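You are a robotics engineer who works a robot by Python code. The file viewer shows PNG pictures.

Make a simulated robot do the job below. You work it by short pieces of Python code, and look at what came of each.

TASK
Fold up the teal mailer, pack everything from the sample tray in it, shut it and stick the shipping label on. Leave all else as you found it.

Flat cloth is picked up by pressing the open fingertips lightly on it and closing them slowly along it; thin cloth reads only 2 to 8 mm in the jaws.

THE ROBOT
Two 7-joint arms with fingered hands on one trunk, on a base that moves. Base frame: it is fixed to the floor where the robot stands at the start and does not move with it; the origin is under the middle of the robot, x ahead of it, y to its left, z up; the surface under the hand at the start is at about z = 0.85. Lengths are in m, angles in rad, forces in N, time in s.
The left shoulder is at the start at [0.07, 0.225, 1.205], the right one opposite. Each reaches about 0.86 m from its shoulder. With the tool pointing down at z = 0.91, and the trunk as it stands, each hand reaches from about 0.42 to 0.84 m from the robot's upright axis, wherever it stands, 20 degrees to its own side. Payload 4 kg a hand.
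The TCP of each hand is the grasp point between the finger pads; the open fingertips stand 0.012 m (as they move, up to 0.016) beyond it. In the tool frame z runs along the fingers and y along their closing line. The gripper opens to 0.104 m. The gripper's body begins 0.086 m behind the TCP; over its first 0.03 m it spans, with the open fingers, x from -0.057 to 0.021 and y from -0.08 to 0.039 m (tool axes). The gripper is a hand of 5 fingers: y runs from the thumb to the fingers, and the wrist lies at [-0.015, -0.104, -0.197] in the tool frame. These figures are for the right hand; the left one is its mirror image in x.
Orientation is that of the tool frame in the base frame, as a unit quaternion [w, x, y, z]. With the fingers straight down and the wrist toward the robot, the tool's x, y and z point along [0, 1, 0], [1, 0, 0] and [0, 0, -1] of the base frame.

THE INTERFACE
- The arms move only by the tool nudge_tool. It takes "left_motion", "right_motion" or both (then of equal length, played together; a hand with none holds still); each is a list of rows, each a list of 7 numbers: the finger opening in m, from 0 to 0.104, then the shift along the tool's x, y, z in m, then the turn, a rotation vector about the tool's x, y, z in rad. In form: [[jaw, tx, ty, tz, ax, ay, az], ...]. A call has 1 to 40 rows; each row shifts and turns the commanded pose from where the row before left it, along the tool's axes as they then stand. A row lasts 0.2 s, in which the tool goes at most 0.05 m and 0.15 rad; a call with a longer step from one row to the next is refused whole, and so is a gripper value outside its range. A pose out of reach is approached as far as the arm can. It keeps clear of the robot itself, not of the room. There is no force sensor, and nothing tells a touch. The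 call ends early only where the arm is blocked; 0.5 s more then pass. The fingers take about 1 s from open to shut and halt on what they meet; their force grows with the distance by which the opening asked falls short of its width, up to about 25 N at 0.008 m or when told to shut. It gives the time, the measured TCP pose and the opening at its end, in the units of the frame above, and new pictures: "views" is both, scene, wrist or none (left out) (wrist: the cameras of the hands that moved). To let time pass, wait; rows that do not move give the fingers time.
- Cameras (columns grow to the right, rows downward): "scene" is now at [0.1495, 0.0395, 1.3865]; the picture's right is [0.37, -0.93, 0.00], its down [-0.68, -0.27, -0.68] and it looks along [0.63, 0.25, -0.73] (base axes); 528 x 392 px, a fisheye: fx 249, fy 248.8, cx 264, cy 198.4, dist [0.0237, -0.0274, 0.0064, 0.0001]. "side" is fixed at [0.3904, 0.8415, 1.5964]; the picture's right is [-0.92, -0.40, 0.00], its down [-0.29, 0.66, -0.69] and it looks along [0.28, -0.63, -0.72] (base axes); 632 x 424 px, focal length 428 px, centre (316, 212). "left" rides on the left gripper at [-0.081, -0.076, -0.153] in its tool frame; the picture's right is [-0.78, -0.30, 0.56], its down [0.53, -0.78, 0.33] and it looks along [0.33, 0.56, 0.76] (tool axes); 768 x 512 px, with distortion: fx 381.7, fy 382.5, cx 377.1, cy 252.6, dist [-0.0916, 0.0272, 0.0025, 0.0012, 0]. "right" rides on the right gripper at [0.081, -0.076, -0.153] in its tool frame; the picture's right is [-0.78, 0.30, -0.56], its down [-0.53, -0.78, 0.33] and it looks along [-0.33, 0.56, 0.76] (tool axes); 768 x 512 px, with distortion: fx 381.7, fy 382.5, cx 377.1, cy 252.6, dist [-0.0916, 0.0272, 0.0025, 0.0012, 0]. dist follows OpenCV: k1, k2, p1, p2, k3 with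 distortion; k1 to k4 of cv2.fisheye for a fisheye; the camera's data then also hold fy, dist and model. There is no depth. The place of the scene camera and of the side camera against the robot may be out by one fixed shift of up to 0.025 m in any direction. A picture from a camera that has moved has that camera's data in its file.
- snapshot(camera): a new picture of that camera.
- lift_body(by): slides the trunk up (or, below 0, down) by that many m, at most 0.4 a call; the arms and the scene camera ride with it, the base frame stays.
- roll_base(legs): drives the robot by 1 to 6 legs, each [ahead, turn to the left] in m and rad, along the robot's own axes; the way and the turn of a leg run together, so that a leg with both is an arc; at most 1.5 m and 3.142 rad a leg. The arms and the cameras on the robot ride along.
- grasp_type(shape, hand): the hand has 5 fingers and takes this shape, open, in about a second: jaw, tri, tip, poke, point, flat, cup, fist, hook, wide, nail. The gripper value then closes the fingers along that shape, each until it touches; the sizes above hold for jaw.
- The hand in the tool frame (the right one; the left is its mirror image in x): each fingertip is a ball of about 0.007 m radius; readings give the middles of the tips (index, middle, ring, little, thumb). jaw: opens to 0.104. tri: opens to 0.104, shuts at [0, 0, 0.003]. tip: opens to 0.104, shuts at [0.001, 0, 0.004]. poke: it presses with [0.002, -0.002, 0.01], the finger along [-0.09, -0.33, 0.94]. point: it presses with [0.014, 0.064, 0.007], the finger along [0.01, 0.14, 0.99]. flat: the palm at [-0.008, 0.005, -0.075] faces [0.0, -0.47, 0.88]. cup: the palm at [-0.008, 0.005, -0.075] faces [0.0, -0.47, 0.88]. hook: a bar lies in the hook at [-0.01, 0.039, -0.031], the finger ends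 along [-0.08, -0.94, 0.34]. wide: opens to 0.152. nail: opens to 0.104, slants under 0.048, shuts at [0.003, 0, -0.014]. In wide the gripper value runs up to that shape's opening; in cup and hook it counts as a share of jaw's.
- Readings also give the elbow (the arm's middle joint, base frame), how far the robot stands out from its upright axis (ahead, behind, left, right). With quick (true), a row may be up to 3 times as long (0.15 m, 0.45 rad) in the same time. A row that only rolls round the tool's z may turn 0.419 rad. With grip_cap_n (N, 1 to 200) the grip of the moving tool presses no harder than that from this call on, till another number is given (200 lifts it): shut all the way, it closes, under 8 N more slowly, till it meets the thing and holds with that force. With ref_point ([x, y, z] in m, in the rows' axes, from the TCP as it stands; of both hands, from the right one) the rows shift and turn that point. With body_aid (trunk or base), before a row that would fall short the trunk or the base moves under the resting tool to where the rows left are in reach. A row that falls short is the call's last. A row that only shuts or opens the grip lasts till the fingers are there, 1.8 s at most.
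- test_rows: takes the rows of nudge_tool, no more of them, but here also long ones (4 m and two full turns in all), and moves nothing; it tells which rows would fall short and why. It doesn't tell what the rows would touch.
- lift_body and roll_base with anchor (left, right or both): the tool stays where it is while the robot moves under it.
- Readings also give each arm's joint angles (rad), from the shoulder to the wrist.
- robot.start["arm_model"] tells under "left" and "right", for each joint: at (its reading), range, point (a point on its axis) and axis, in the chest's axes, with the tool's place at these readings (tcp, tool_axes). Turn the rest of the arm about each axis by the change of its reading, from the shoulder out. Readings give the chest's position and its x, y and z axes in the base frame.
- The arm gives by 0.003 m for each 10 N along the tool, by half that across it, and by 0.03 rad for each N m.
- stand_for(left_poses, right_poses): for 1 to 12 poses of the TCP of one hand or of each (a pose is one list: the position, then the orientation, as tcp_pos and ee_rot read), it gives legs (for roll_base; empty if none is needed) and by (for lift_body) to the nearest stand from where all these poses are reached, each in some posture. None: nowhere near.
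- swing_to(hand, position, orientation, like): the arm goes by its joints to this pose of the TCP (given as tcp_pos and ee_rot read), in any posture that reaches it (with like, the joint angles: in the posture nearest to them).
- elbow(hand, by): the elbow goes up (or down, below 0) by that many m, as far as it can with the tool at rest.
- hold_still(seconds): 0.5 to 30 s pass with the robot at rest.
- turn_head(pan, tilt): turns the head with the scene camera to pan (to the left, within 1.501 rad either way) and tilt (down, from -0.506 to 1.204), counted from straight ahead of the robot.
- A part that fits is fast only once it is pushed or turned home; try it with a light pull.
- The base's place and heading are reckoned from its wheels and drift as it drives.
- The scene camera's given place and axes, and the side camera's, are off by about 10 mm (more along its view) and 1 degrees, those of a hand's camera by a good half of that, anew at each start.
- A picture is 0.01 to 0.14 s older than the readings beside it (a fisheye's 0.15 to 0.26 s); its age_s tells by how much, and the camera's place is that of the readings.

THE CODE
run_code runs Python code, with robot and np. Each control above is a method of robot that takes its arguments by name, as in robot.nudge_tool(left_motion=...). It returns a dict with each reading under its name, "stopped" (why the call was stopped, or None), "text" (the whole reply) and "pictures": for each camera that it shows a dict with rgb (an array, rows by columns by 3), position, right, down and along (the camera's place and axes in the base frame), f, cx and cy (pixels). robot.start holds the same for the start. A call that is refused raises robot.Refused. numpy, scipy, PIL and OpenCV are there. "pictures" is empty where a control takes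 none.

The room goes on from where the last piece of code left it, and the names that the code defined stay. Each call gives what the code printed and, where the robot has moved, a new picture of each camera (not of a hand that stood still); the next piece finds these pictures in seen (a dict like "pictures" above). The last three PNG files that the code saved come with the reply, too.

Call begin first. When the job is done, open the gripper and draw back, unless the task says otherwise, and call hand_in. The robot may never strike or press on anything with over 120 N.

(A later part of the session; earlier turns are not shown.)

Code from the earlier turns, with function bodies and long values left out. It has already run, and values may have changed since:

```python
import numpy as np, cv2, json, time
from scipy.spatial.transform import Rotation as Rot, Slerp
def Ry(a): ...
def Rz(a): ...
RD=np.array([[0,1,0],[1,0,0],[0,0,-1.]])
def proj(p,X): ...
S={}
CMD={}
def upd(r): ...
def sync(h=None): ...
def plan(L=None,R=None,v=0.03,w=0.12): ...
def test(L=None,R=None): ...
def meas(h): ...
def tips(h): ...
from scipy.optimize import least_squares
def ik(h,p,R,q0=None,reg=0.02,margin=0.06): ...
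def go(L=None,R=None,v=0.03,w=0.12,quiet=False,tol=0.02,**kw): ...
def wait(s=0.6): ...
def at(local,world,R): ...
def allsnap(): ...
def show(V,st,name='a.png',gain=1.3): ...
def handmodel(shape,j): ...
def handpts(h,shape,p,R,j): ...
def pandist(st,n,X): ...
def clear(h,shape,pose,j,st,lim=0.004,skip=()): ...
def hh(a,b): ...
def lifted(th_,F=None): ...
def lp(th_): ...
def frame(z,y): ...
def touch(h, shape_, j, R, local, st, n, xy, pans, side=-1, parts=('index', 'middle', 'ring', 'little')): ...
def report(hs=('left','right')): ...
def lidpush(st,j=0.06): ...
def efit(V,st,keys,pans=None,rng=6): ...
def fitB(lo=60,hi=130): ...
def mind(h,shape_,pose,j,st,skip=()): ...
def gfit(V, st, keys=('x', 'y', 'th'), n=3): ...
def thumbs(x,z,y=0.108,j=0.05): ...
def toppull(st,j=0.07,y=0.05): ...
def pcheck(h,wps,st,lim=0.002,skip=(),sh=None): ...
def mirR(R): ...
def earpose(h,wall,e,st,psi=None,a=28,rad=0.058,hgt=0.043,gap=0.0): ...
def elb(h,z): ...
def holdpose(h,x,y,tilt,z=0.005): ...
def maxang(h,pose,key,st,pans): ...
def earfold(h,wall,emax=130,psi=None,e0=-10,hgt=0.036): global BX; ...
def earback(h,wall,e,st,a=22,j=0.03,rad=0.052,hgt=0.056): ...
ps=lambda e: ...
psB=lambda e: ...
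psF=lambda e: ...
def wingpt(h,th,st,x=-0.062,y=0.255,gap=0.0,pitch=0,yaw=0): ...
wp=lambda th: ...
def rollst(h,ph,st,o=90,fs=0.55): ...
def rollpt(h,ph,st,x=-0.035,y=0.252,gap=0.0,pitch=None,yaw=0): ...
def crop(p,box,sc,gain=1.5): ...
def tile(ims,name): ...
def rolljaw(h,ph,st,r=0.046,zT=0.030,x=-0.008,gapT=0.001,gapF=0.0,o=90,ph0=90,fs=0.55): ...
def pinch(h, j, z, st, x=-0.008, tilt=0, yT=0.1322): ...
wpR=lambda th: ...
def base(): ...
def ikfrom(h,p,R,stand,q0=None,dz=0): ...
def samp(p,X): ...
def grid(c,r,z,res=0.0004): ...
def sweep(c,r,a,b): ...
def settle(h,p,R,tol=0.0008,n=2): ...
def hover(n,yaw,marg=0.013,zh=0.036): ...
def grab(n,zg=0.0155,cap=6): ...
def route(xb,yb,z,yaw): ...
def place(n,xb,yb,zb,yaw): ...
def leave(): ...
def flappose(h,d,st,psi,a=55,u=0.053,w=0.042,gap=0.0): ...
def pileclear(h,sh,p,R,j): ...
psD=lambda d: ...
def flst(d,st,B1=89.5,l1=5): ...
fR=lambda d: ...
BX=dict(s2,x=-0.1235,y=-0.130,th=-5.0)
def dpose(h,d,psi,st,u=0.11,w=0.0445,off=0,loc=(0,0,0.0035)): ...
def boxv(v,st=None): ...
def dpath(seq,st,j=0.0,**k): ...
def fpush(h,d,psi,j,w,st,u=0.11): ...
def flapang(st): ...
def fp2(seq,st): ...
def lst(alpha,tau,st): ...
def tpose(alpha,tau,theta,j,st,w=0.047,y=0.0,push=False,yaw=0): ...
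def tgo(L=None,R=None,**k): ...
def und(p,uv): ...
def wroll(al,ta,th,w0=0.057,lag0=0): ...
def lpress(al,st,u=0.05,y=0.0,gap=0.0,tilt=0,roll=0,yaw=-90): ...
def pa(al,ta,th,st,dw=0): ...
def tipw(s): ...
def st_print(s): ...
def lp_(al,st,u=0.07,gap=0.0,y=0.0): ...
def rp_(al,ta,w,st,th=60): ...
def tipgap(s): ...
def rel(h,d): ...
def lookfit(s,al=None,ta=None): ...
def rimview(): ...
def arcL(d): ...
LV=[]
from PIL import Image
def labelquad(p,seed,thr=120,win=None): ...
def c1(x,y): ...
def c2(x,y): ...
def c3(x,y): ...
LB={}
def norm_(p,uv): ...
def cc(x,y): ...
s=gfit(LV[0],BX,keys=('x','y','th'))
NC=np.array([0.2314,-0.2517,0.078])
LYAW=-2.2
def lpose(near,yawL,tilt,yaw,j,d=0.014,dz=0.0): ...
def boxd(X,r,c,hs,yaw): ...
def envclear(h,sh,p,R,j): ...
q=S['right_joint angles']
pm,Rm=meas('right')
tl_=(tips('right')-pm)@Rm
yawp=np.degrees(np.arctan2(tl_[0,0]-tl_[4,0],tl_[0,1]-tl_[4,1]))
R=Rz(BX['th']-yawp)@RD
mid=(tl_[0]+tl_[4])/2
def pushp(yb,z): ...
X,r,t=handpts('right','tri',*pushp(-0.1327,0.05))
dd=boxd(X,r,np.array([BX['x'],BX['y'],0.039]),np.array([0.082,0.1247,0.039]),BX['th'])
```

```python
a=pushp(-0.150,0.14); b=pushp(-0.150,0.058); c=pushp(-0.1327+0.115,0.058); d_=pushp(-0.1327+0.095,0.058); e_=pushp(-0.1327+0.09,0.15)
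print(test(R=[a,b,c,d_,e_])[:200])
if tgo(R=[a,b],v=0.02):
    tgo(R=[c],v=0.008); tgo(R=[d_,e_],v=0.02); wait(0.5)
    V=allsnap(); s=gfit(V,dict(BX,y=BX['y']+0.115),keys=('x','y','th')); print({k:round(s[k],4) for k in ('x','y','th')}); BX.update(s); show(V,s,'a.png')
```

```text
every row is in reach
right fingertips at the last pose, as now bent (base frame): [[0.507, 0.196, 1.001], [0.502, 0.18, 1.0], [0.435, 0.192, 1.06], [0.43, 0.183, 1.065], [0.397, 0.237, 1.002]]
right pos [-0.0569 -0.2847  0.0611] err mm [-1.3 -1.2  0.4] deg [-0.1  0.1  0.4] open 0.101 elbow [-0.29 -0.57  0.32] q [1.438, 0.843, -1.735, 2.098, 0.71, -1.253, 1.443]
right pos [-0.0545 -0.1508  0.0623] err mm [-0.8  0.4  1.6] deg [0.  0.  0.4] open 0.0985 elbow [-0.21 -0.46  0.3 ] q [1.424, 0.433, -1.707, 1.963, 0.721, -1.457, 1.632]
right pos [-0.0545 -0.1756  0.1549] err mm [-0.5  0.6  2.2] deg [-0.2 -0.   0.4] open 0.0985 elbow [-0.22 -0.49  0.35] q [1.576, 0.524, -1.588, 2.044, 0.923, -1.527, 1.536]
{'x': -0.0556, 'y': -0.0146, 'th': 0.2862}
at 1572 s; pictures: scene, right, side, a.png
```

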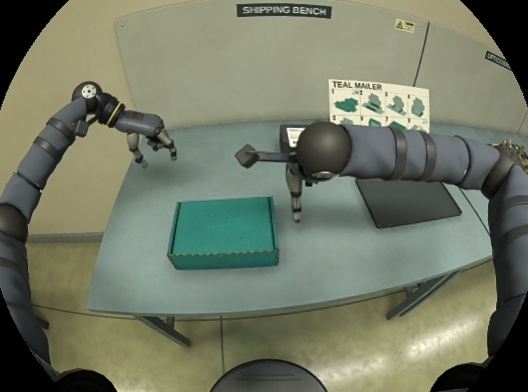

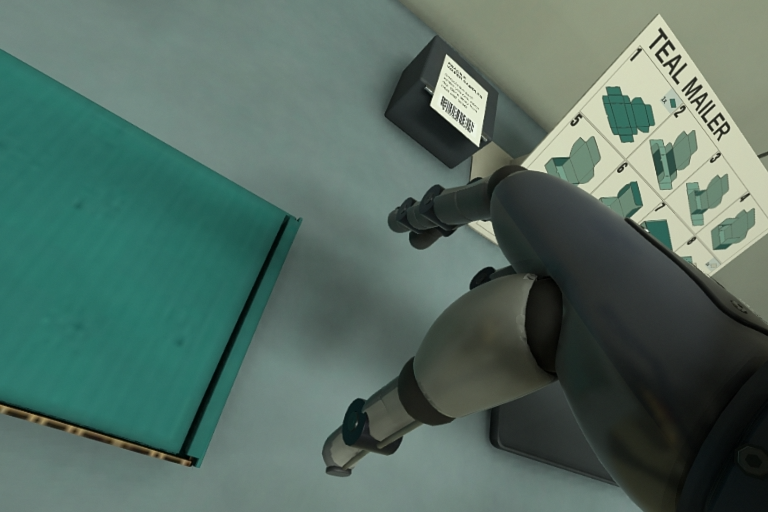

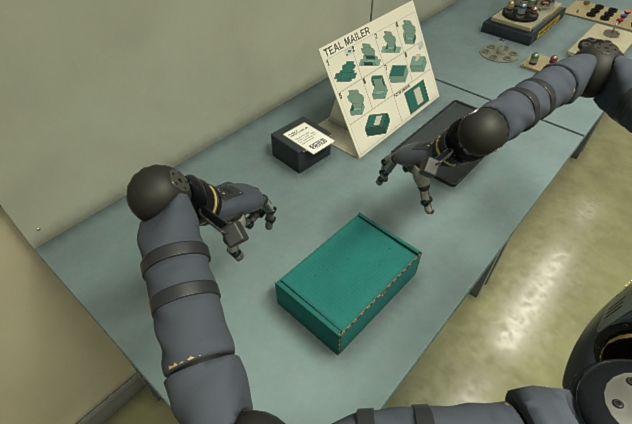

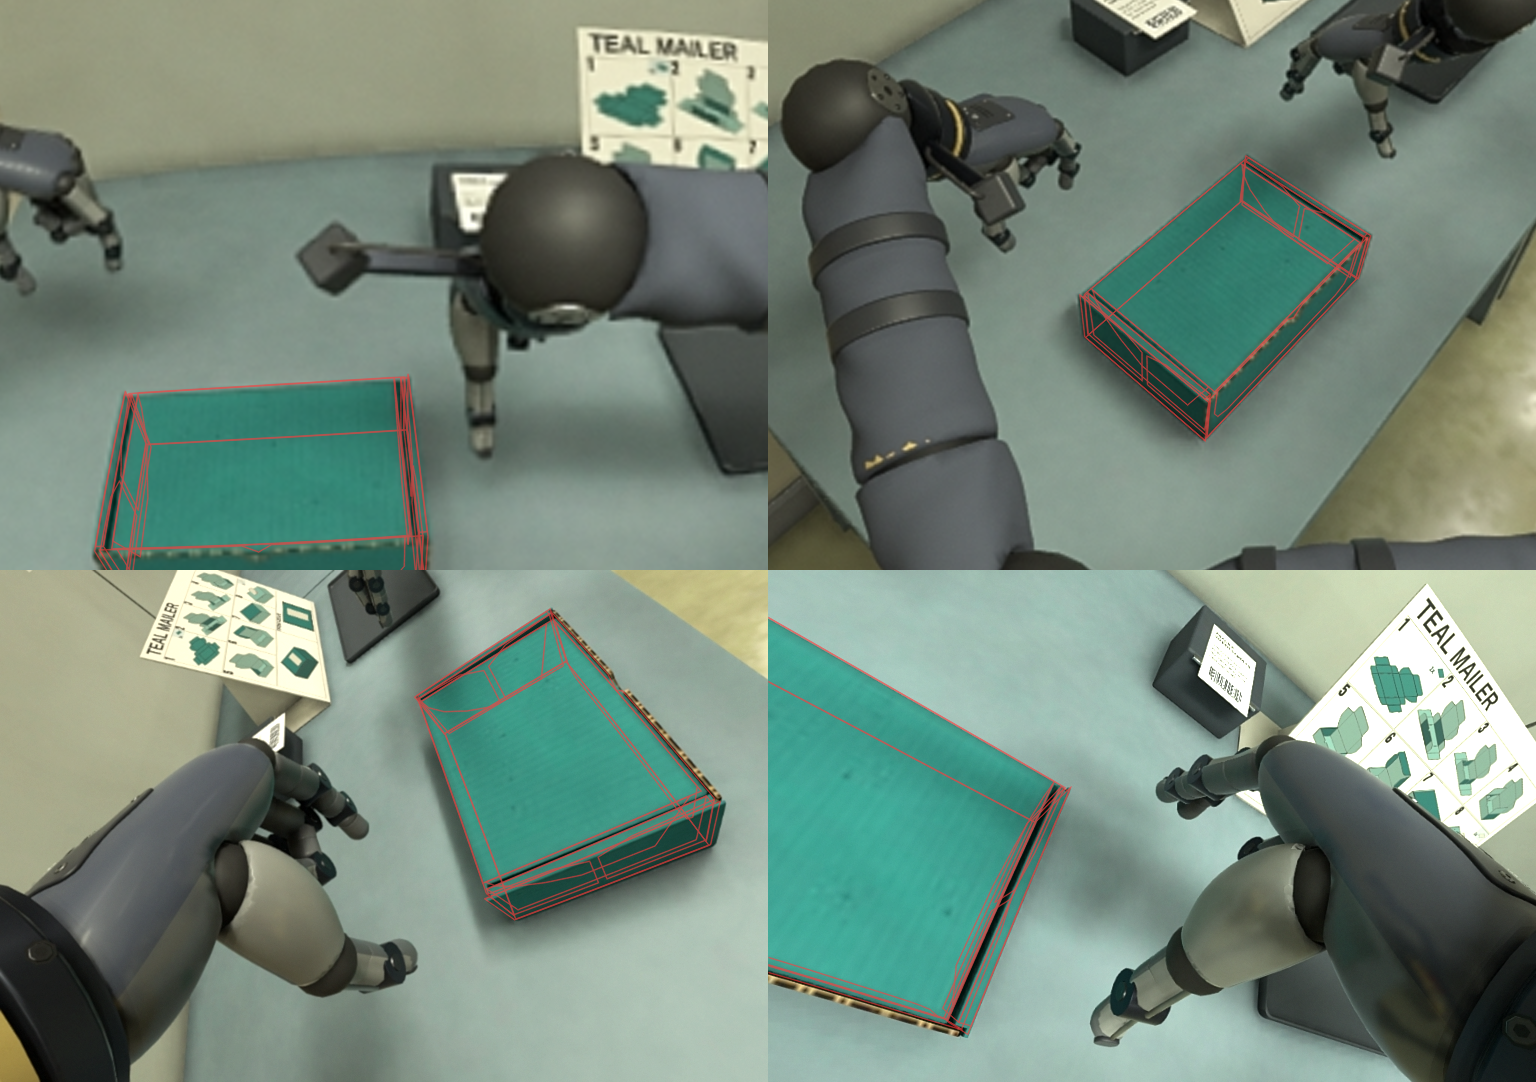

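```python
TILT=28
pre=lpose(NC,LYAW,TILT,0,0.03,d=-0.025); grasp=lpose(NC,LYAW,TILT,0,0.03,d=0.015)
print(envclear('right','tri',*pre),envclear('right','tri',*grasp),envclear('right','tri',grasp[0],grasp[1],0.0))
wps=[(np.array([0.08,-0.255,0.17]),Rz(LYAW)@Ry(-40)@RD,0.05),(pre[0]+np.array([-0.005,0,0.04]),pre[1],0.03),pre]
worst={}
for p,R,j in plan(R=wps,v=0.01,w=0.08)['right']:
    for k,v in envclear('right','tri',p,R,j).items():
        dd=float(v.split()[1]); 
        if k not in worst or dd<worst[k][0]: worst[k]=(dd,v)
print(worst)
print(test(R=wps+[grasp])[:300])
```

```text
{'bench': 'wrist 33', 'mailer': 'camera -3', 'disp': 'indextip 42', 'card': 'little 84'} {'bench': 'wrist 33', 'mailer': 'camera 21', 'disp': 'middletip 13', 'card': 'little 61'} {'bench': 'wrist 33', 'mailer': 'camera 21', 'disp': 'middletip 6', 'card': 'little 61'}
{'bench': (33.0, 'wrist 33'), 'mailer': (-3.0, 'camera -3'), 'disp': (42.0, 'indextip 42'), 'card': (84.0, 'little 84')}
every row is in reach
right fingertips at the last pose, as now bent (base frame): [[0.737, 0.037, 0.981], [0.732, 0.021, 0.981], [0.647, 0.037, 0.951], [0.638, 0.029, 0.953], [0.681, 0.05, 0.877]]
at 1572 s; pictures: scene, side
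```

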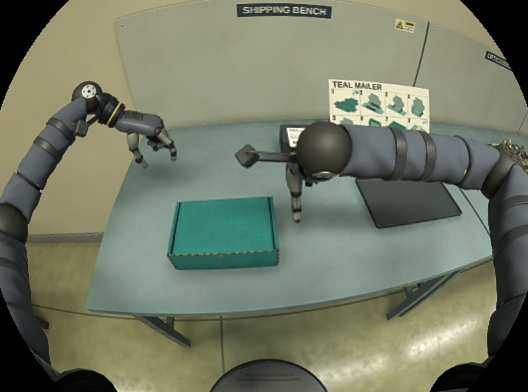

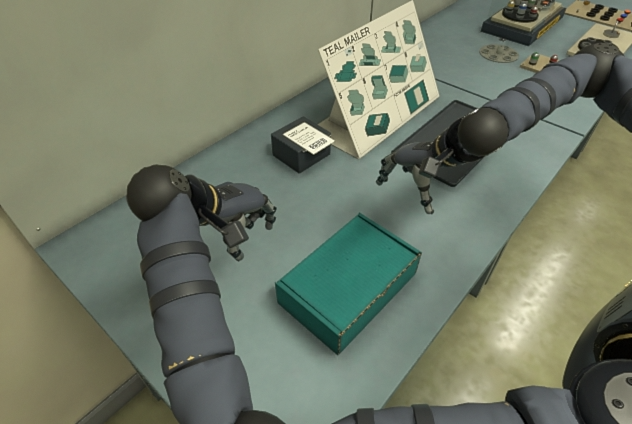

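```python
HY=7
pre=lpose(NC,LYAW,TILT,HY,0.05,d=-0.002); grasp=lpose(NC,LYAW,TILT,HY,0.04,d=0.015)
wps=[(np.array([0.09,-0.255,0.18]),Rz(LYAW)@Ry(-40)@RD,0.05),(pre[0]+np.array([-0.005,0,0.06]),pre[1],0.05),pre]
def pathenv(wps):
    worst={}
    for p,R,j in plan(R=wps,v=0.01,w=0.08)['right']:
        for k,v in envclear('right','tri',p,R,j).items():
            dd=float(v.split()[1])
            if k not in worst or dd<worst[k][0]: worst[k]=(dd,v)
    return worst
wv=pathenv(wps+[grasp]); print(wv)
if min(v[0] for v in wv.values())>=10 and 'every row' in test(R=wps+[grasp]):
    tgo(R=wps[:2]); tgo(R=wps[2:],v=0.008); wait(0.6); V=allsnap()
    im=Image.fromarray(V['right']['rgb']); 
    from PIL import ImageDraw
    dr=ImageDraw.Draw(im)
    for k in ('NL','NR','FL','FR'):
        u=np.ravel(proj(V['right'],LB[k])); dr.ellipse([u[0]-2,u[1]-2,u[0]+2,u[1]+2],outline='red')
    tile([im.crop((220,150,520,450)).resize((900,900),Image.BICUBIC),crop(V['side'],(265,105,385,195),7,1.2)],'a.png')
```

```text
{'bench': (32.0, 'wrist 32'), 'mailer': (21.0, 'camera 21'), 'disp': (16.0, 'middletip 16'), 'card': (53.0, 'little 53')}
right pos [ 0.2207 -0.2521  0.1408] err mm [-0.7 -0.2  1.2] deg [ 0.2 -0.1  0.1] open 0.0486 elbow [-0.22 -0.47  0.25] q [1.243, 0.454, -1.707, 1.232, -0.775, -0.859, 2.283]
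right pos [ 0.2252 -0.2527  0.0816] err mm [-1.1 -0.7  2. ] deg [ 0.2 -0.1  0.1] open 0.0486 elbow [-0.23 -0.44  0.22] q [1.14, 0.372, -1.707, 1.044, -0.935, -0.853, 2.438]
at 1577 s; pictures: scene, right, side, a.png
```

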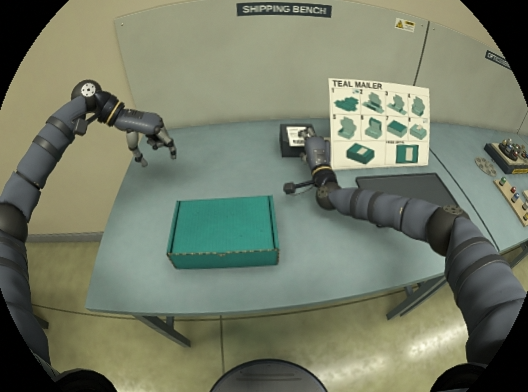

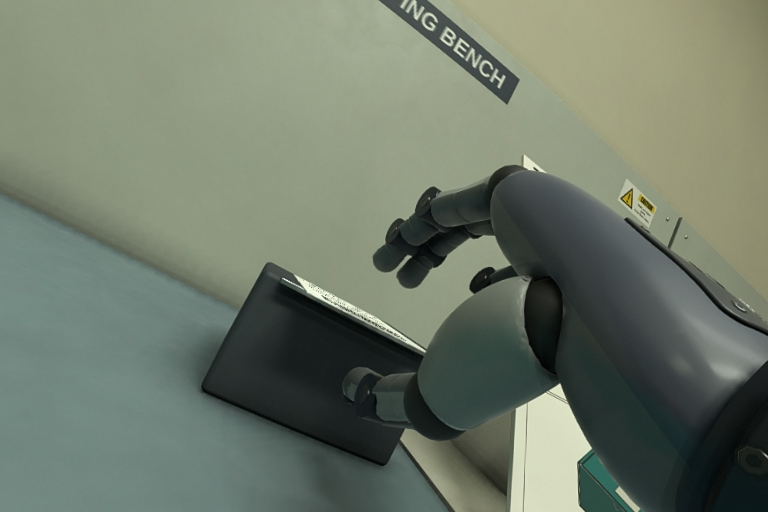

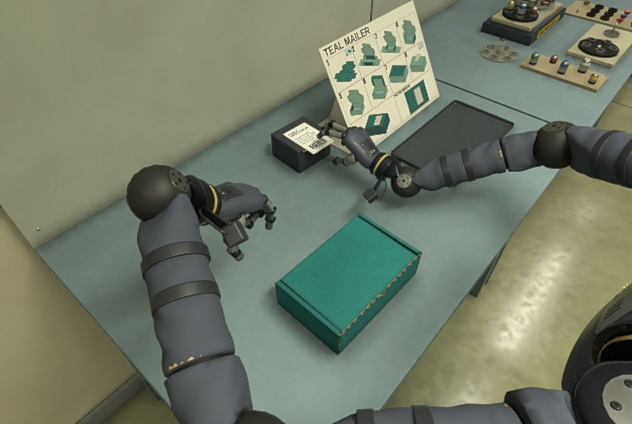

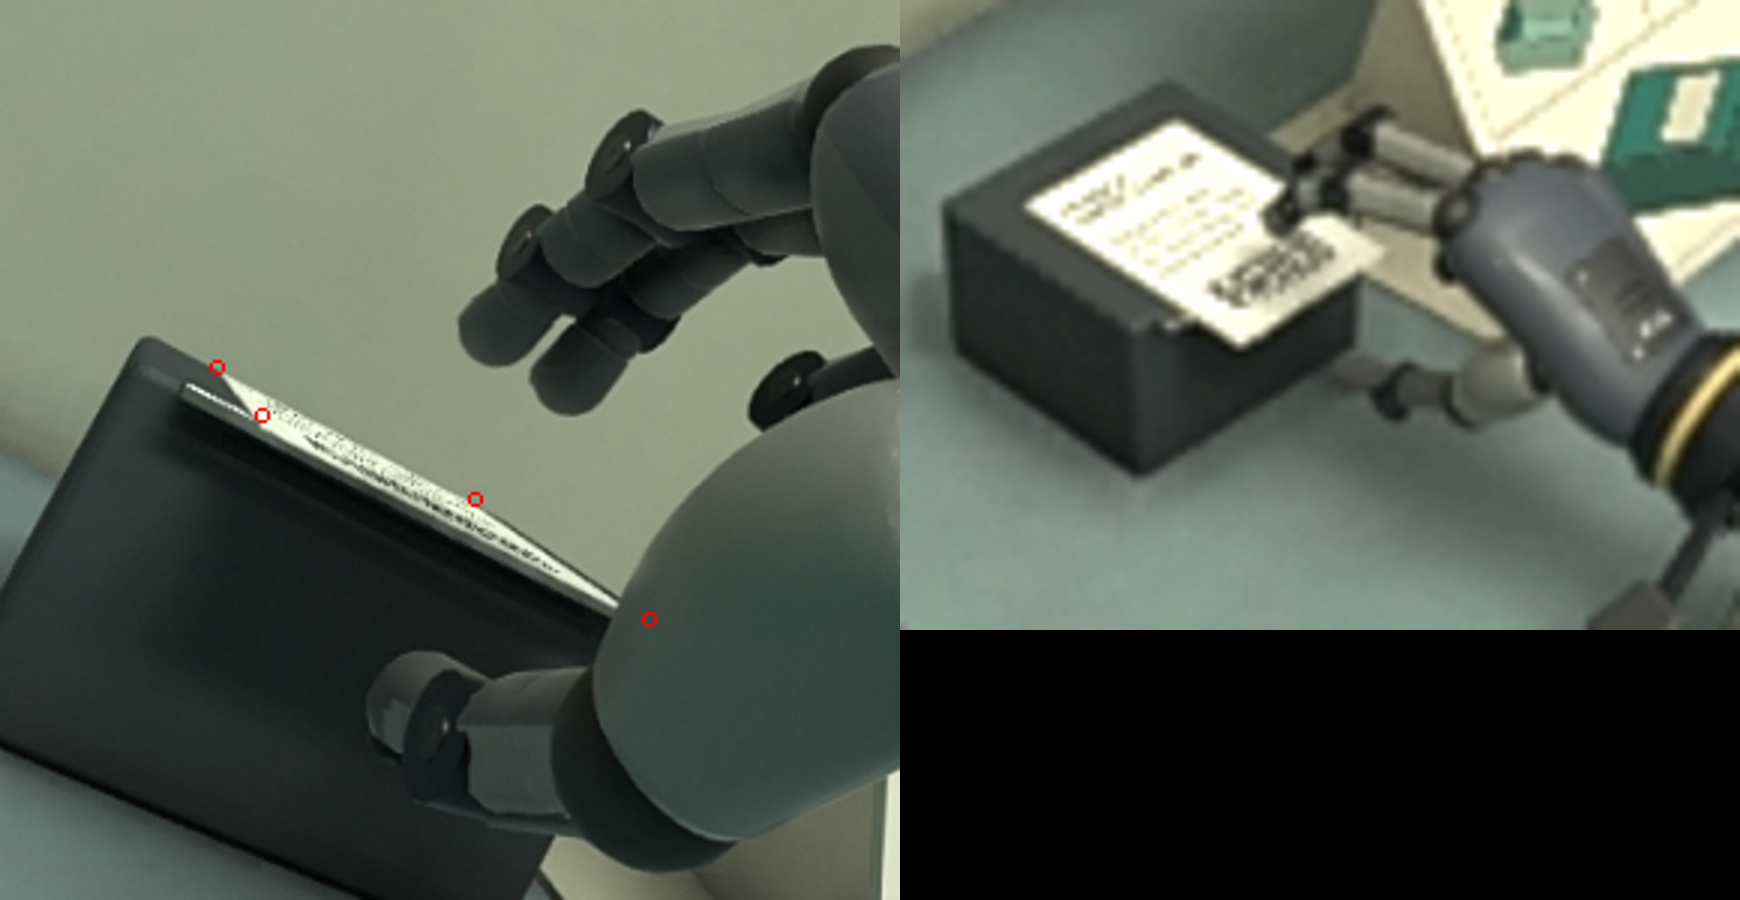

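```python
g=lpose(NC,LYAW,TILT,HY,0.04,d=0.016,dz=0.0005)
go(R=[g],v=0.004); settle('right',g[0],g[1],tol=0.0007); report(('right',))
p,R,_=CMD['right']; go(R=[(p,R,0.014)],grip_cap_n=8); wait(0.6); print(np.round(tips('right')[[0,1,4]],4))
Va=allsnap()
go(R=[(p,R,0.0)],grip_cap_n=8); wait(1.2); report(('right',)); print(np.round(tips('right')[[0,1,4]],4))
V=allsnap()
tile([crop(Va['right'],(240,190,480,430),2.6,1.4),crop(V['right'],(240,190,480,430),2.6,1.4),crop(V['side'],(265,105,365,195),6,1.2)],'a.png')
```

```text
right pos [ 0.2431 -0.254   0.0806] err mm [-1.2 -1.4  0.5] deg [ 0.2 -0.   0.1] open 0.0388 elbow [-0.22 -0.42  0.22] q [1.159, 0.314, -1.738, 0.92, -0.955, -0.815, 2.522]
right pos [ 0.2447 -0.2545  0.082 ] err mm [-1.8 -2.6  2.1] deg [ 0.2 -0.   0.1] open 0.0391 elbow [-0.22 -0.42  0.22] q [1.161, 0.305, -1.737, 0.904, -0.958, -0.81, 2.525]
right pos [ 0.245  -0.2541  0.0817] err mm [-1.4 -2.2  1.8] deg [ 0.2 -0.   0.1] open 0.0145 elbow [-0.22 -0.42  0.22] q [1.159, 0.304, -1.737, 0.899, -0.96, -0.808, 2.529]
[[ 0.2549 -0.2447  0.0926]
 [ 0.2574 -0.2628  0.0914]
 [ 0.2421 -0.2524  0.0662]]
right pos [ 0.2442 -0.2531  0.0806] err mm [-2.2 -1.2  0.7] deg [ 0.1 -0.4  0.1] open 0.0007 elbow [-0.22 -0.42  0.22] q [1.157, 0.3, -1.737, 0.895, -0.965, -0.813, 2.532]
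right pos [ 0.2442 -0.2531  0.0805] err mm [-2.2 -1.2  0.6] deg [ 0.1 -0.4  0.1] open 0.0006 elbow [-0.22 -0.42  0.22] q [1.157, 0.3, -1.737, 0.895, -0.965, -0.813, 2.532]
[[ 0.2499 -0.2437  0.0842]
 [ 0.2511 -0.2618  0.085 ]
 [ 0.2423 -0.2527  0.073 ]]
at 1585 s; pictures: scene, right, side, a.png
```

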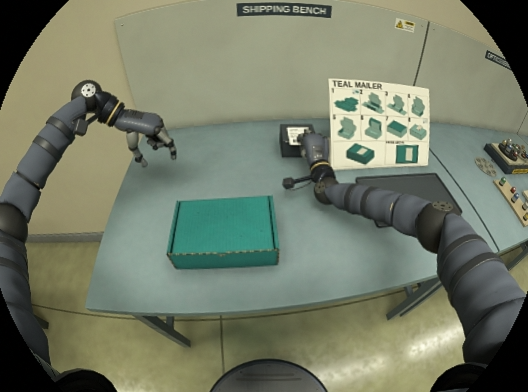

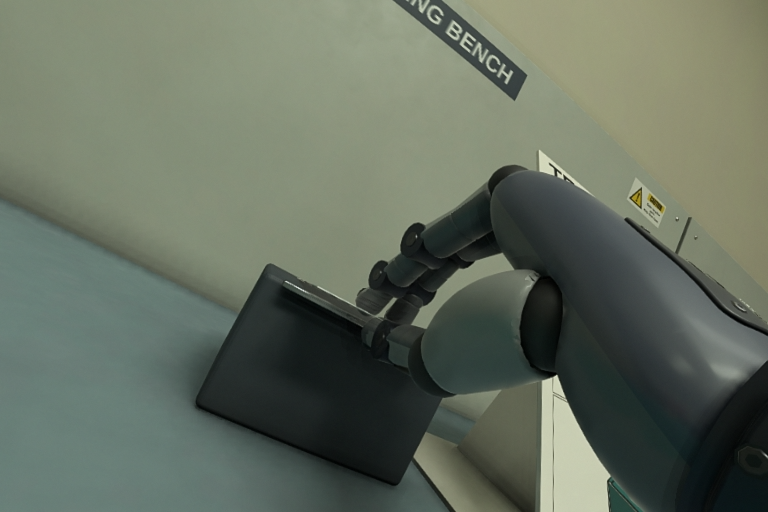

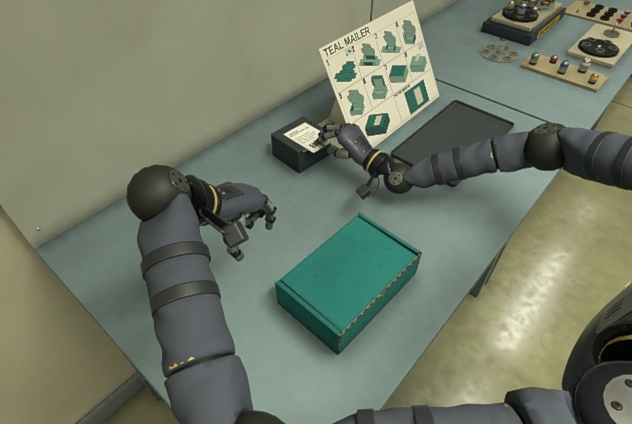

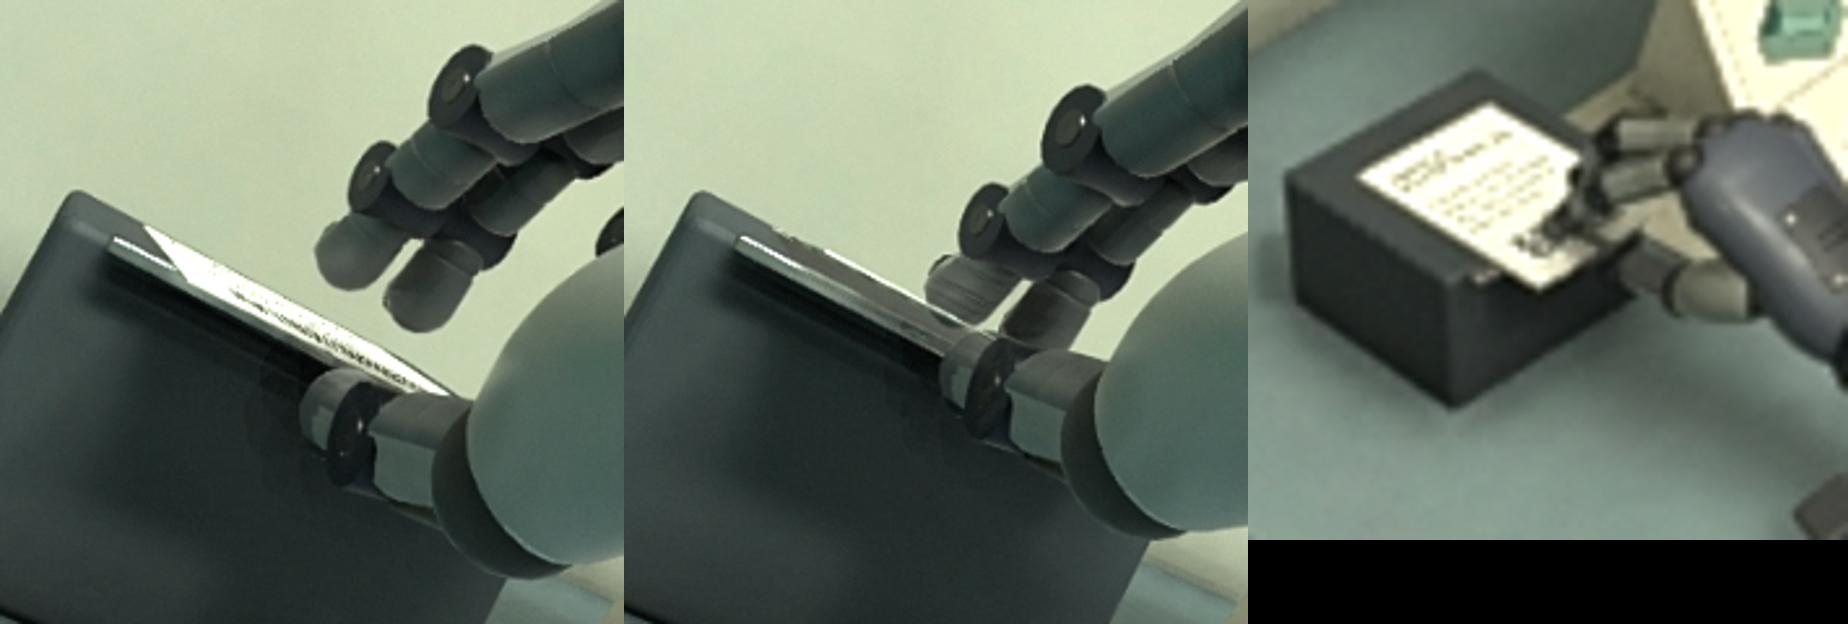

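```python
p,R,j=CMD['right']; P0lab=p.copy()
go(R=[(p+np.array([0.003,0,0.02]),R,0.0)],v=0.003,grip_cap_n=12); wait(0.6); report(('right',))
V=allsnap()
tile([crop(V['right'],(200,190,480,470),2.8,1.4),crop(V['side'],(265,105,365,195),8,1.2)],'a.png')
```

```text
right pos [ 0.2486 -0.253   0.1005] err mm [-0.9 -1.1  0.6] deg [0.1 0.  0. ] open 0.001 elbow [-0.21 -0.43  0.23] q [1.183, 0.326, -1.712, 0.949, -0.923, -0.794, 2.471]
right pos [ 0.2487 -0.2527  0.1004] err mm [-0.8 -0.8  0.5] deg [0.1 0.  0. ] open 0.0011 elbow [-0.21 -0.43  0.23] q [1.183, 0.326, -1.712, 0.949, -0.923, -0.794, 2.473]
at 1588 s; pictures: scene, right, side, a.png
```

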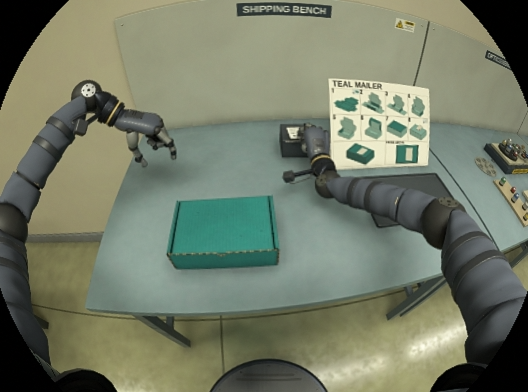

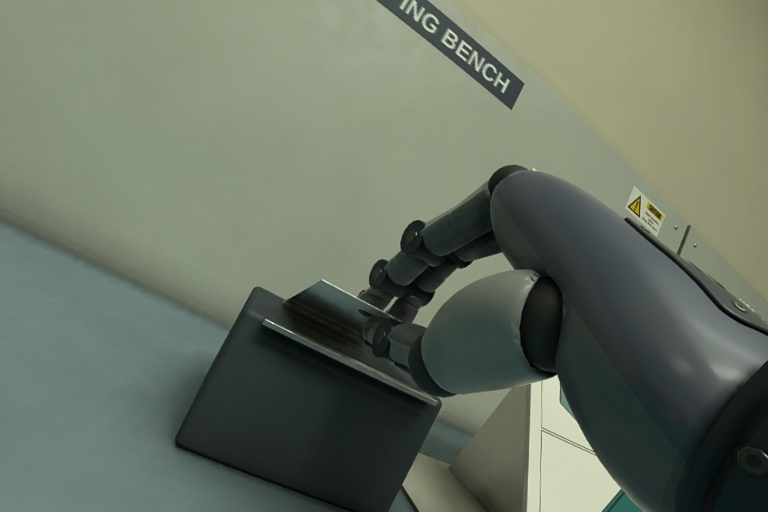

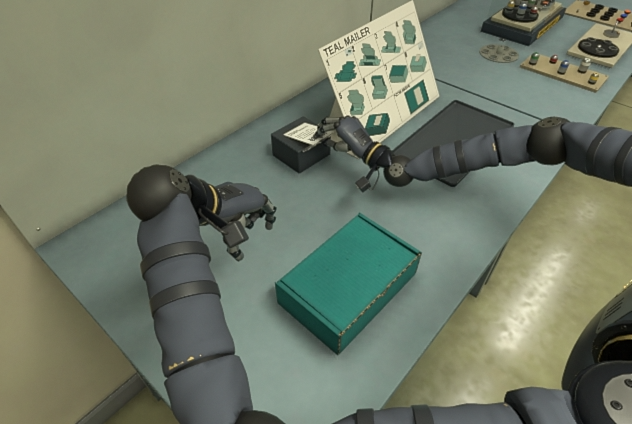

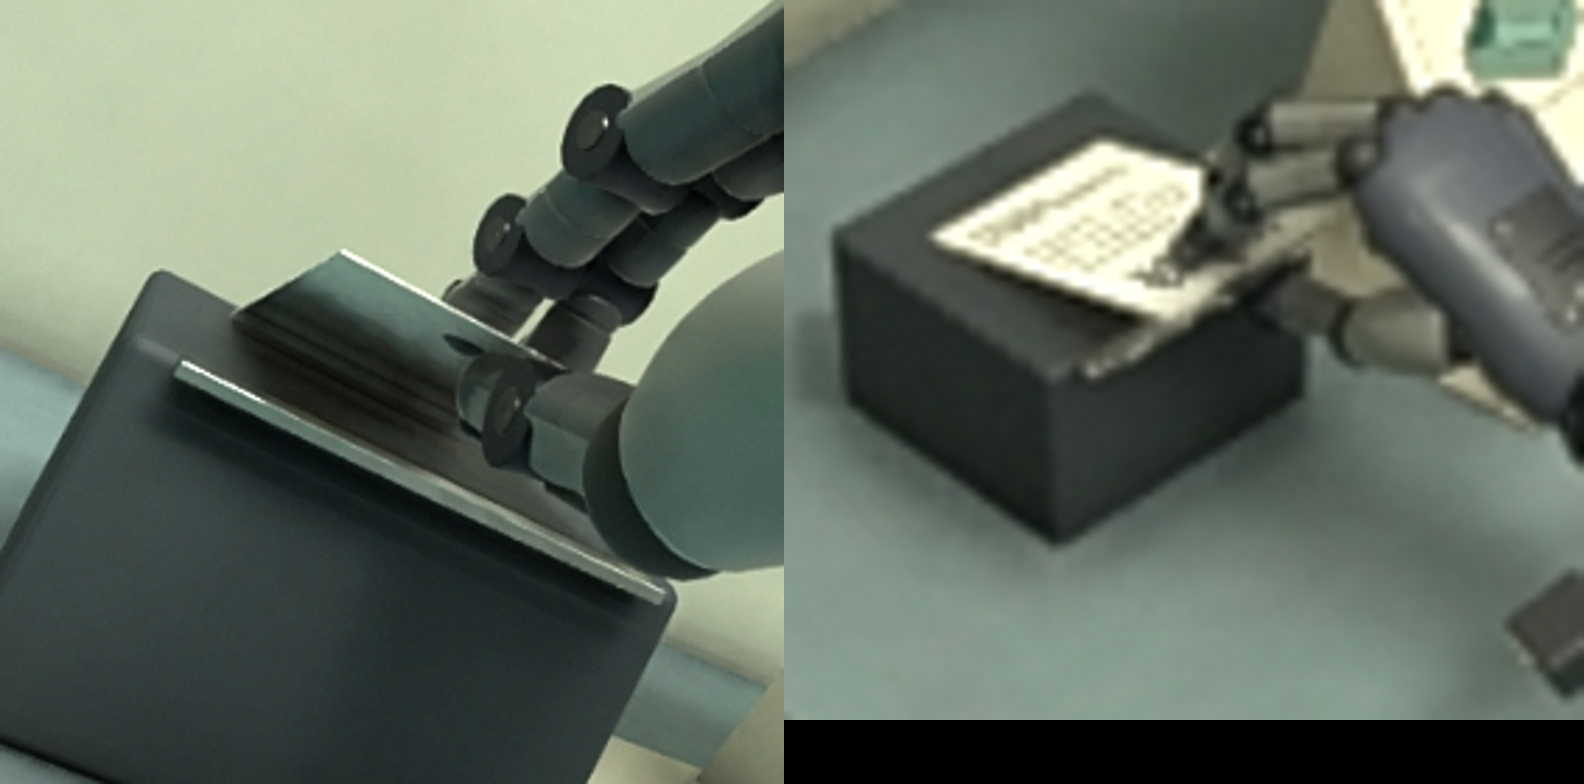

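```python
go(R=[(P0lab+np.array([0.008,0,0.04]),R,0.0),(P0lab+np.array([0.012,0,0.06]),R,0.0)],v=0.004); wait(0.6)
Va=allsnap()
go(R=[(P0lab+np.array([0.012,0,0.085]),R,0.0)],v=0.004); wait(0.6); report(('right',))
V=allsnap()
tile([crop(Va['side'],(265,95,365,185),6,1.2),crop(V['side'],(265,95,365,185),6,1.2),crop(V['right'],(200,200,480,512),2.2,1.4)],'a.png')
```

```text
right pos [ 0.2565 -0.2523  0.1412] err mm [-1.9 -0.4  1.3] deg [ 0.2 -0.1  0.1] open 0.0011 elbow [-0.21 -0.44  0.25] q [1.237, 0.356, -1.67, 1.016, -0.845, -0.752, 2.37]
right pos [ 0.256  -0.2534  0.1665] err mm [-2.4 -1.4  1.6] deg [ 0.1  0.  -0.1] open 0.0011 elbow [-0.21 -0.45  0.26] q [1.285, 0.386, -1.676, 1.077, -0.771, -0.752, 2.309]
right pos [ 0.2561 -0.2536  0.1663] err mm [-2.3 -1.6  1.4] deg [ 0.1 -0.1 -0.1] open 0.0012 elbow [-0.21 -0.45  0.26] q [1.283, 0.386, -1.677, 1.077, -0.771, -0.752, 2.311]
at 1594 s; pictures: scene, right, side, a.png
```

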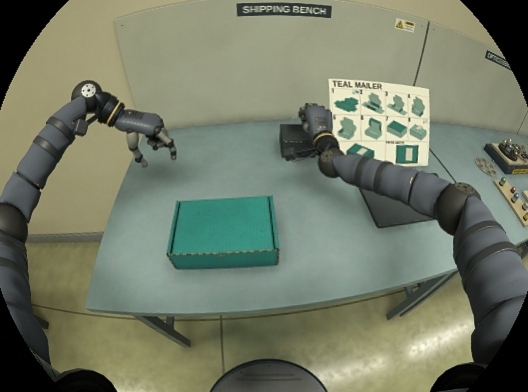

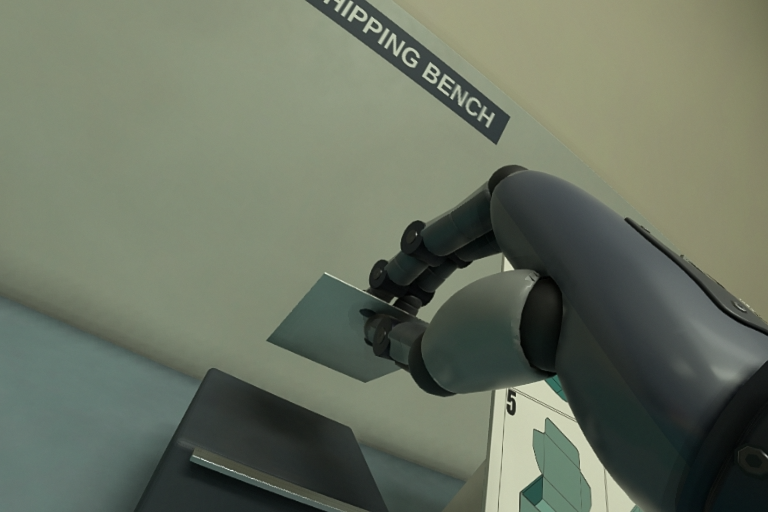

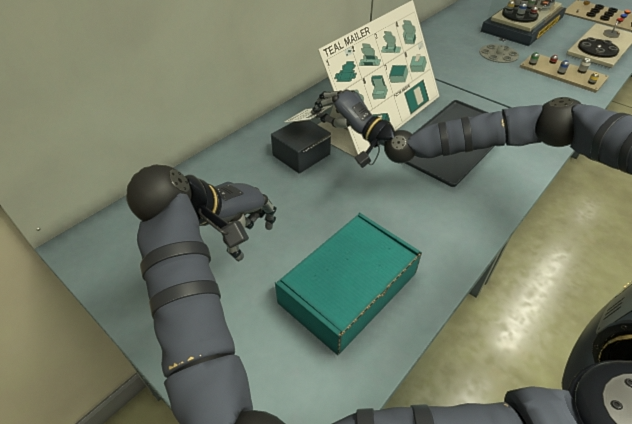

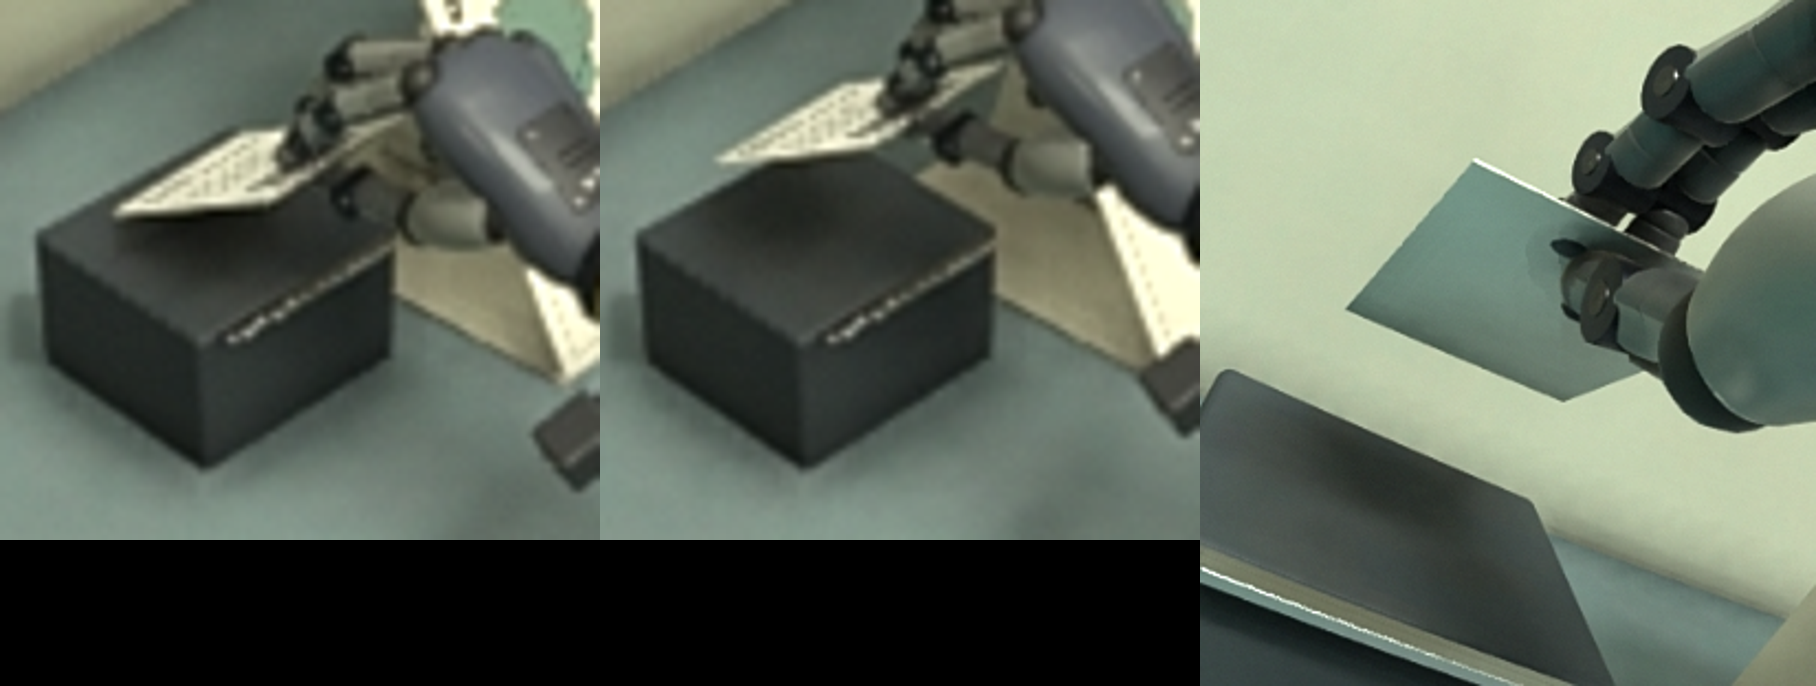

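```python
LL,LW=0.114,0.0762
LC={'NL':np.array([0,LW/2,0]),'NR':np.array([0,-LW/2,0]),'FL':np.array([LL,LW/2,0]),'FR':np.array([LL,-LW/2,0])}
def fitlabel(obs,p0,R0):
    def pose(x): return p0+x[:3],R0@Rot.from_rotvec(x[3:]).as_matrix()
    def res(x):
        p,R=pose(x); return np.concatenate([(np.ravel(proj(c,p+R@LC[k]))[:2]-np.array(uv))*wt for c,k,uv,wt in obs])
    r=least_squares(res,np.zeros(6),x_scale=[.001]*3+[.01]*3); return (*pose(r.x),np.round(r.fun,1))
def c4(x,y): return (200+(x-1200)/2.2-0.5,200+y/2.2-0.5)
obs=[(V['right'],'NL',c4(1473,158),1),(V['right'],'FL',c4(1346,308),1),(V['right'],'FR',c4(1563,402),1),
     (V['side'],'FL',(284,121.3),0.7),(V['side'],'NL',(309.2,119.5),0.7),(V['side'],'FR',(305.8,107.8),0.7),(V['side'],'NR',(332,105.5),0.7)]
pm,Rm=meas('right')
pl_,Rl_,res=fitlabel(obs,pm+np.array([-0.012,0,0.006]),Rz(LYAW)@Ry(28)); print(res)
print('near centre',np.round(pl_,4),'yaw,pitch,roll',np.round(Rot.from_matrix(Rl_).as_euler('ZYX',degrees=True),1))
print('pinch point in label frame',np.round(Rl_.T@(pm+Rm@np.array([0,0,0.0035])-pl_),4)); print(np.round((tips('right')[[0,1,4]]-pl_)@Rl_,4))
LAT=(Rm.T@(pl_-pm),Rm.T@Rl_)
for k in LC: print(k,np.round(pl_+Rl_@LC[k],4))
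```

```text
[ 0.1  0.   0.1 -0.   0.3 -0.2 -0.6  0.8 -0.2 -0.  -0.7  1.5 -0.2  0.3]
near centre [ 0.2454 -0.2518  0.1748] yaw,pitch,roll [-3.5 30.5 -2.2]
pinch point in label frame [ 0.0171 -0.0005 -0.0017]
[[ 0.0156  0.0088  0.004 ]
 [ 0.0179 -0.0089  0.0044]
 [ 0.0161 -0.0003 -0.0065]]
NL [ 0.247  -0.2138  0.1735]
NR [ 0.2438 -0.2899  0.1761]
FL [ 0.345  -0.2199  0.1156]
FR [ 0.3418 -0.296   0.1182]
at 1594 s; pictures: none, as the robot has not moved
```

```python
def hand4label(pn,Rl):
    R=Rl@LAT[1].T; return (pn-R@LAT[0],R,0.0)
def labelat(pitch,st,dz=0.0,dx=0.0,dy=0.0,dyaw=0.0,zl=0.0768):
    Rl=Rz(st['th']+dyaw)@Ry(pitch); far=np.array([st['x'],st['y'],0])+Rz(st['th'])@np.array([LL/2+dx,-0.021+dy,zl+dz])
    return far-Rl@np.array([LL,0,0]),Rl
p,R,j=CMD['right']
if tgo(R=[(p+np.array([-0.04,0,0.03]),R,0.0),(np.array([0.10,-0.22,0.21]),R,0.0)],v=0.02):
    r=robot.roll_base(legs=[[-0.11,0.0]]); upd(r); sync(); print(r['stopped'],base()); report()
    CMD['right'][2]=0.0
    q=S['right_joint angles']
    for pit,dz in [(33,0.04),(33,0),(18,0)]:
        p,R,j=hand4label(*labelat(pit,BX,dz)); q,e1,e2=ik('right',p,R,q); print(pit,np.round(p,3),np.round(q,2),round(e1,4),round(e2,2),envclear('right','tri',p,R,j))
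```

```text
right pos [ 0.0977 -0.221   0.2127] err mm [-2.3 -1.   2.7] deg [ 0.1 -0.1 -0.1] open 0.0 elbow [-0.26 -0.53  0.28] q [1.304, 0.661, -1.688, 1.881, -0.555, -1.176, 1.918]
None (array([-0.663 , -0.0823]), np.float64(-4.0642273954945765))
left pos [-0.0686  0.1358  0.2003] err mm [0. 0. 0.] deg [0. 0. 0.] open 0.0589 elbow [-0.34  0.37  0.3 ] q [1.299, 0.892, -1.007, 1.337, -1.211, 1.452, 2.189]
right pos [-0.013  -0.2129  0.2124] err mm [0. 0. 0.] deg [0. 0. 0.] open 0.0 elbow [-0.37 -0.52  0.28] q [1.304, 0.661, -1.688, 1.881, -0.555, -1.176, 1.918]
33 [-0.084 -0.037  0.17 ] [ 1.16  0.21 -1.71  1.81 -0.58 -1.5   1.79] 0.0 0.0 {'bench': 'wrist 130', 'mailer': 'thumb 72', 'disp': 'middletip 375', 'card': 'middletip 424'}
33 [-0.084 -0.037  0.13 ] [ 1.1   0.2  -1.76  1.74 -0.65 -1.48  1.86] 0.0 0.0 {'bench': 'wrist 90', 'mailer': 'thumb 32', 'disp': 'middletip 367', 'card': 'middletip 409'}
18 [-0.095 -0.037  0.106] [ 1.03  0.14 -1.91  1.55 -0.97 -1.59  2.04] 0.0 0.0 {'bench': 'wrist 9', 'mailer': 'thumb -3', 'disp': 'middletip 375', 'card': 'middletip 408'}
at 1598 s; pictures: scene, right, left, side
```

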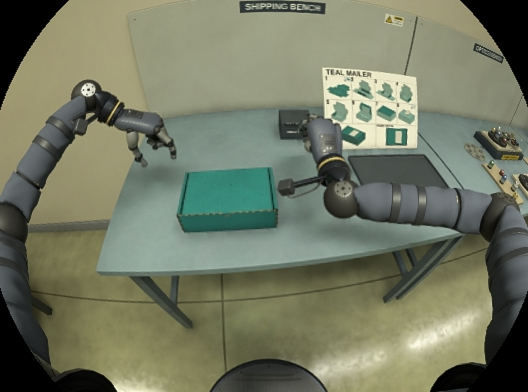

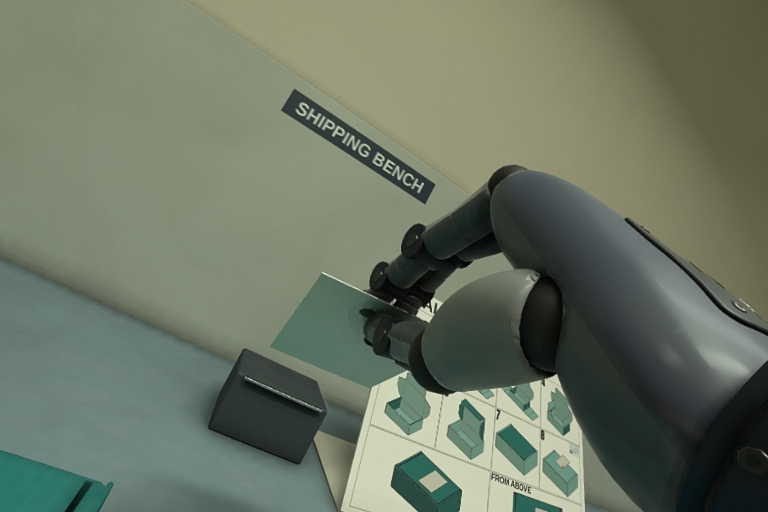

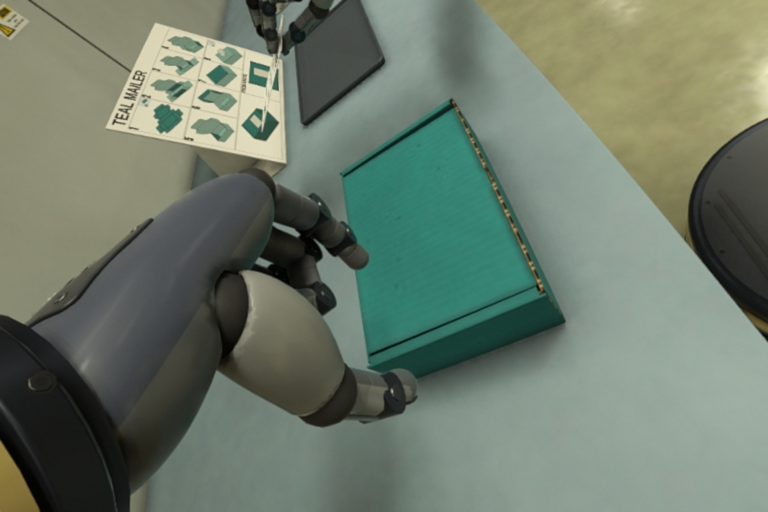

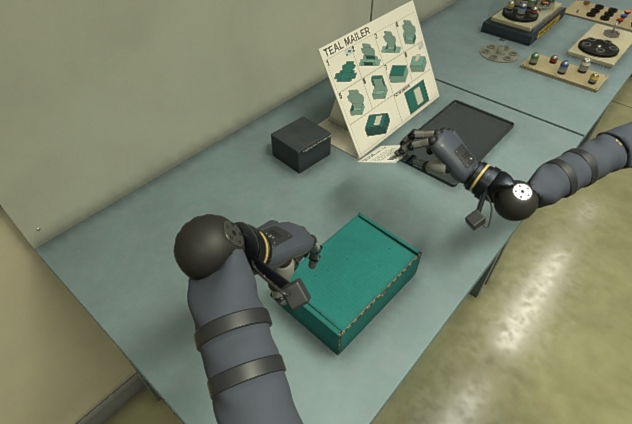

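```python
hv=hand4label(*labelat(31,BX,0.035))
print(hh(('tip',*CMD['left']),('tri',*hv)))
tgo(R=[(hv[0]+np.array([0,-0.02,0.03]),hv[1],0.0),hv],v=0.015); wait(0.8)
V=allsnap(); s=gfit(V,BX,keys=('x','y','th')); print({k:round(s[k],4) for k in ('x','y','th')})
def drawlab(V,pl,Rl,st=None,name='b.png'):
    ims=[]
    for c,half,sc in [('left',150,2.6),('right',150,2.6),('side',50,7.8),('scene',42,9.2)]:
        cu=np.ravel(proj(V[c],pl+Rl@np.array([LL/2,0,0])))[:2]; x0,y0=int(cu[0]-half),int(cu[1]-half)
        im=Image.fromarray(np.clip(V[c]['rgb']*1.1,0,255).astype(np.uint8)).crop((x0,y0,x0+2*half,y0+2*half)).resize((int(2*half*sc),)*2,Image.BICUBIC); dr=ImageDraw.Draw(im)
        def uv(P): u=np.ravel(proj(V[c],P))[:2]; return ((u[0]+0.5-x0)*sc,(u[1]+0.5-y0)*sc)
        dr.line([uv(pl+Rl@LC[k]) for k in ('NL','FL','FR','NR','NL')],fill='red')
        if st:
            pt,Rt=labelat(0,st,zl=0.076); dr.line([uv(pt+Rt@LC[k]) for k in ('NL','FL','FR','NR','NL')],fill='yellow')
        dr.text((4,4),'%s %d %d x%.1f'%(c,x0,y0,sc),fill='white'); ims.append(im)
    w=ims[0].width; o=Image.new('RGB',(2*w,2*w))
    for i,im in enumerate(ims): o.paste(im,((i%2)*w,(i//2)*w))
    o.save(name)
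def labelnow():
    pm,Rm=meas('right'); return pm+Rm@LAT[0],Rm@LAT[1]
show(V,s,'a.png'); drawlab(V,*labelnow(),s)
```

```text
index/index 114
right pos [-0.0849 -0.0354  0.1619] err mm [ 0.6  1.3 -0. ] deg [ 0.2  0.1 -0.3] open 0.0 elbow [-0.32 -0.38  0.22] q [1.147, 0.202, -1.742, 1.787, -0.632, -1.51, 1.827]
{'x': -0.0556, 'y': -0.015, 'th': 0.0053}
at 1602 s; pictures: scene, right, side, a.png, b.png
```

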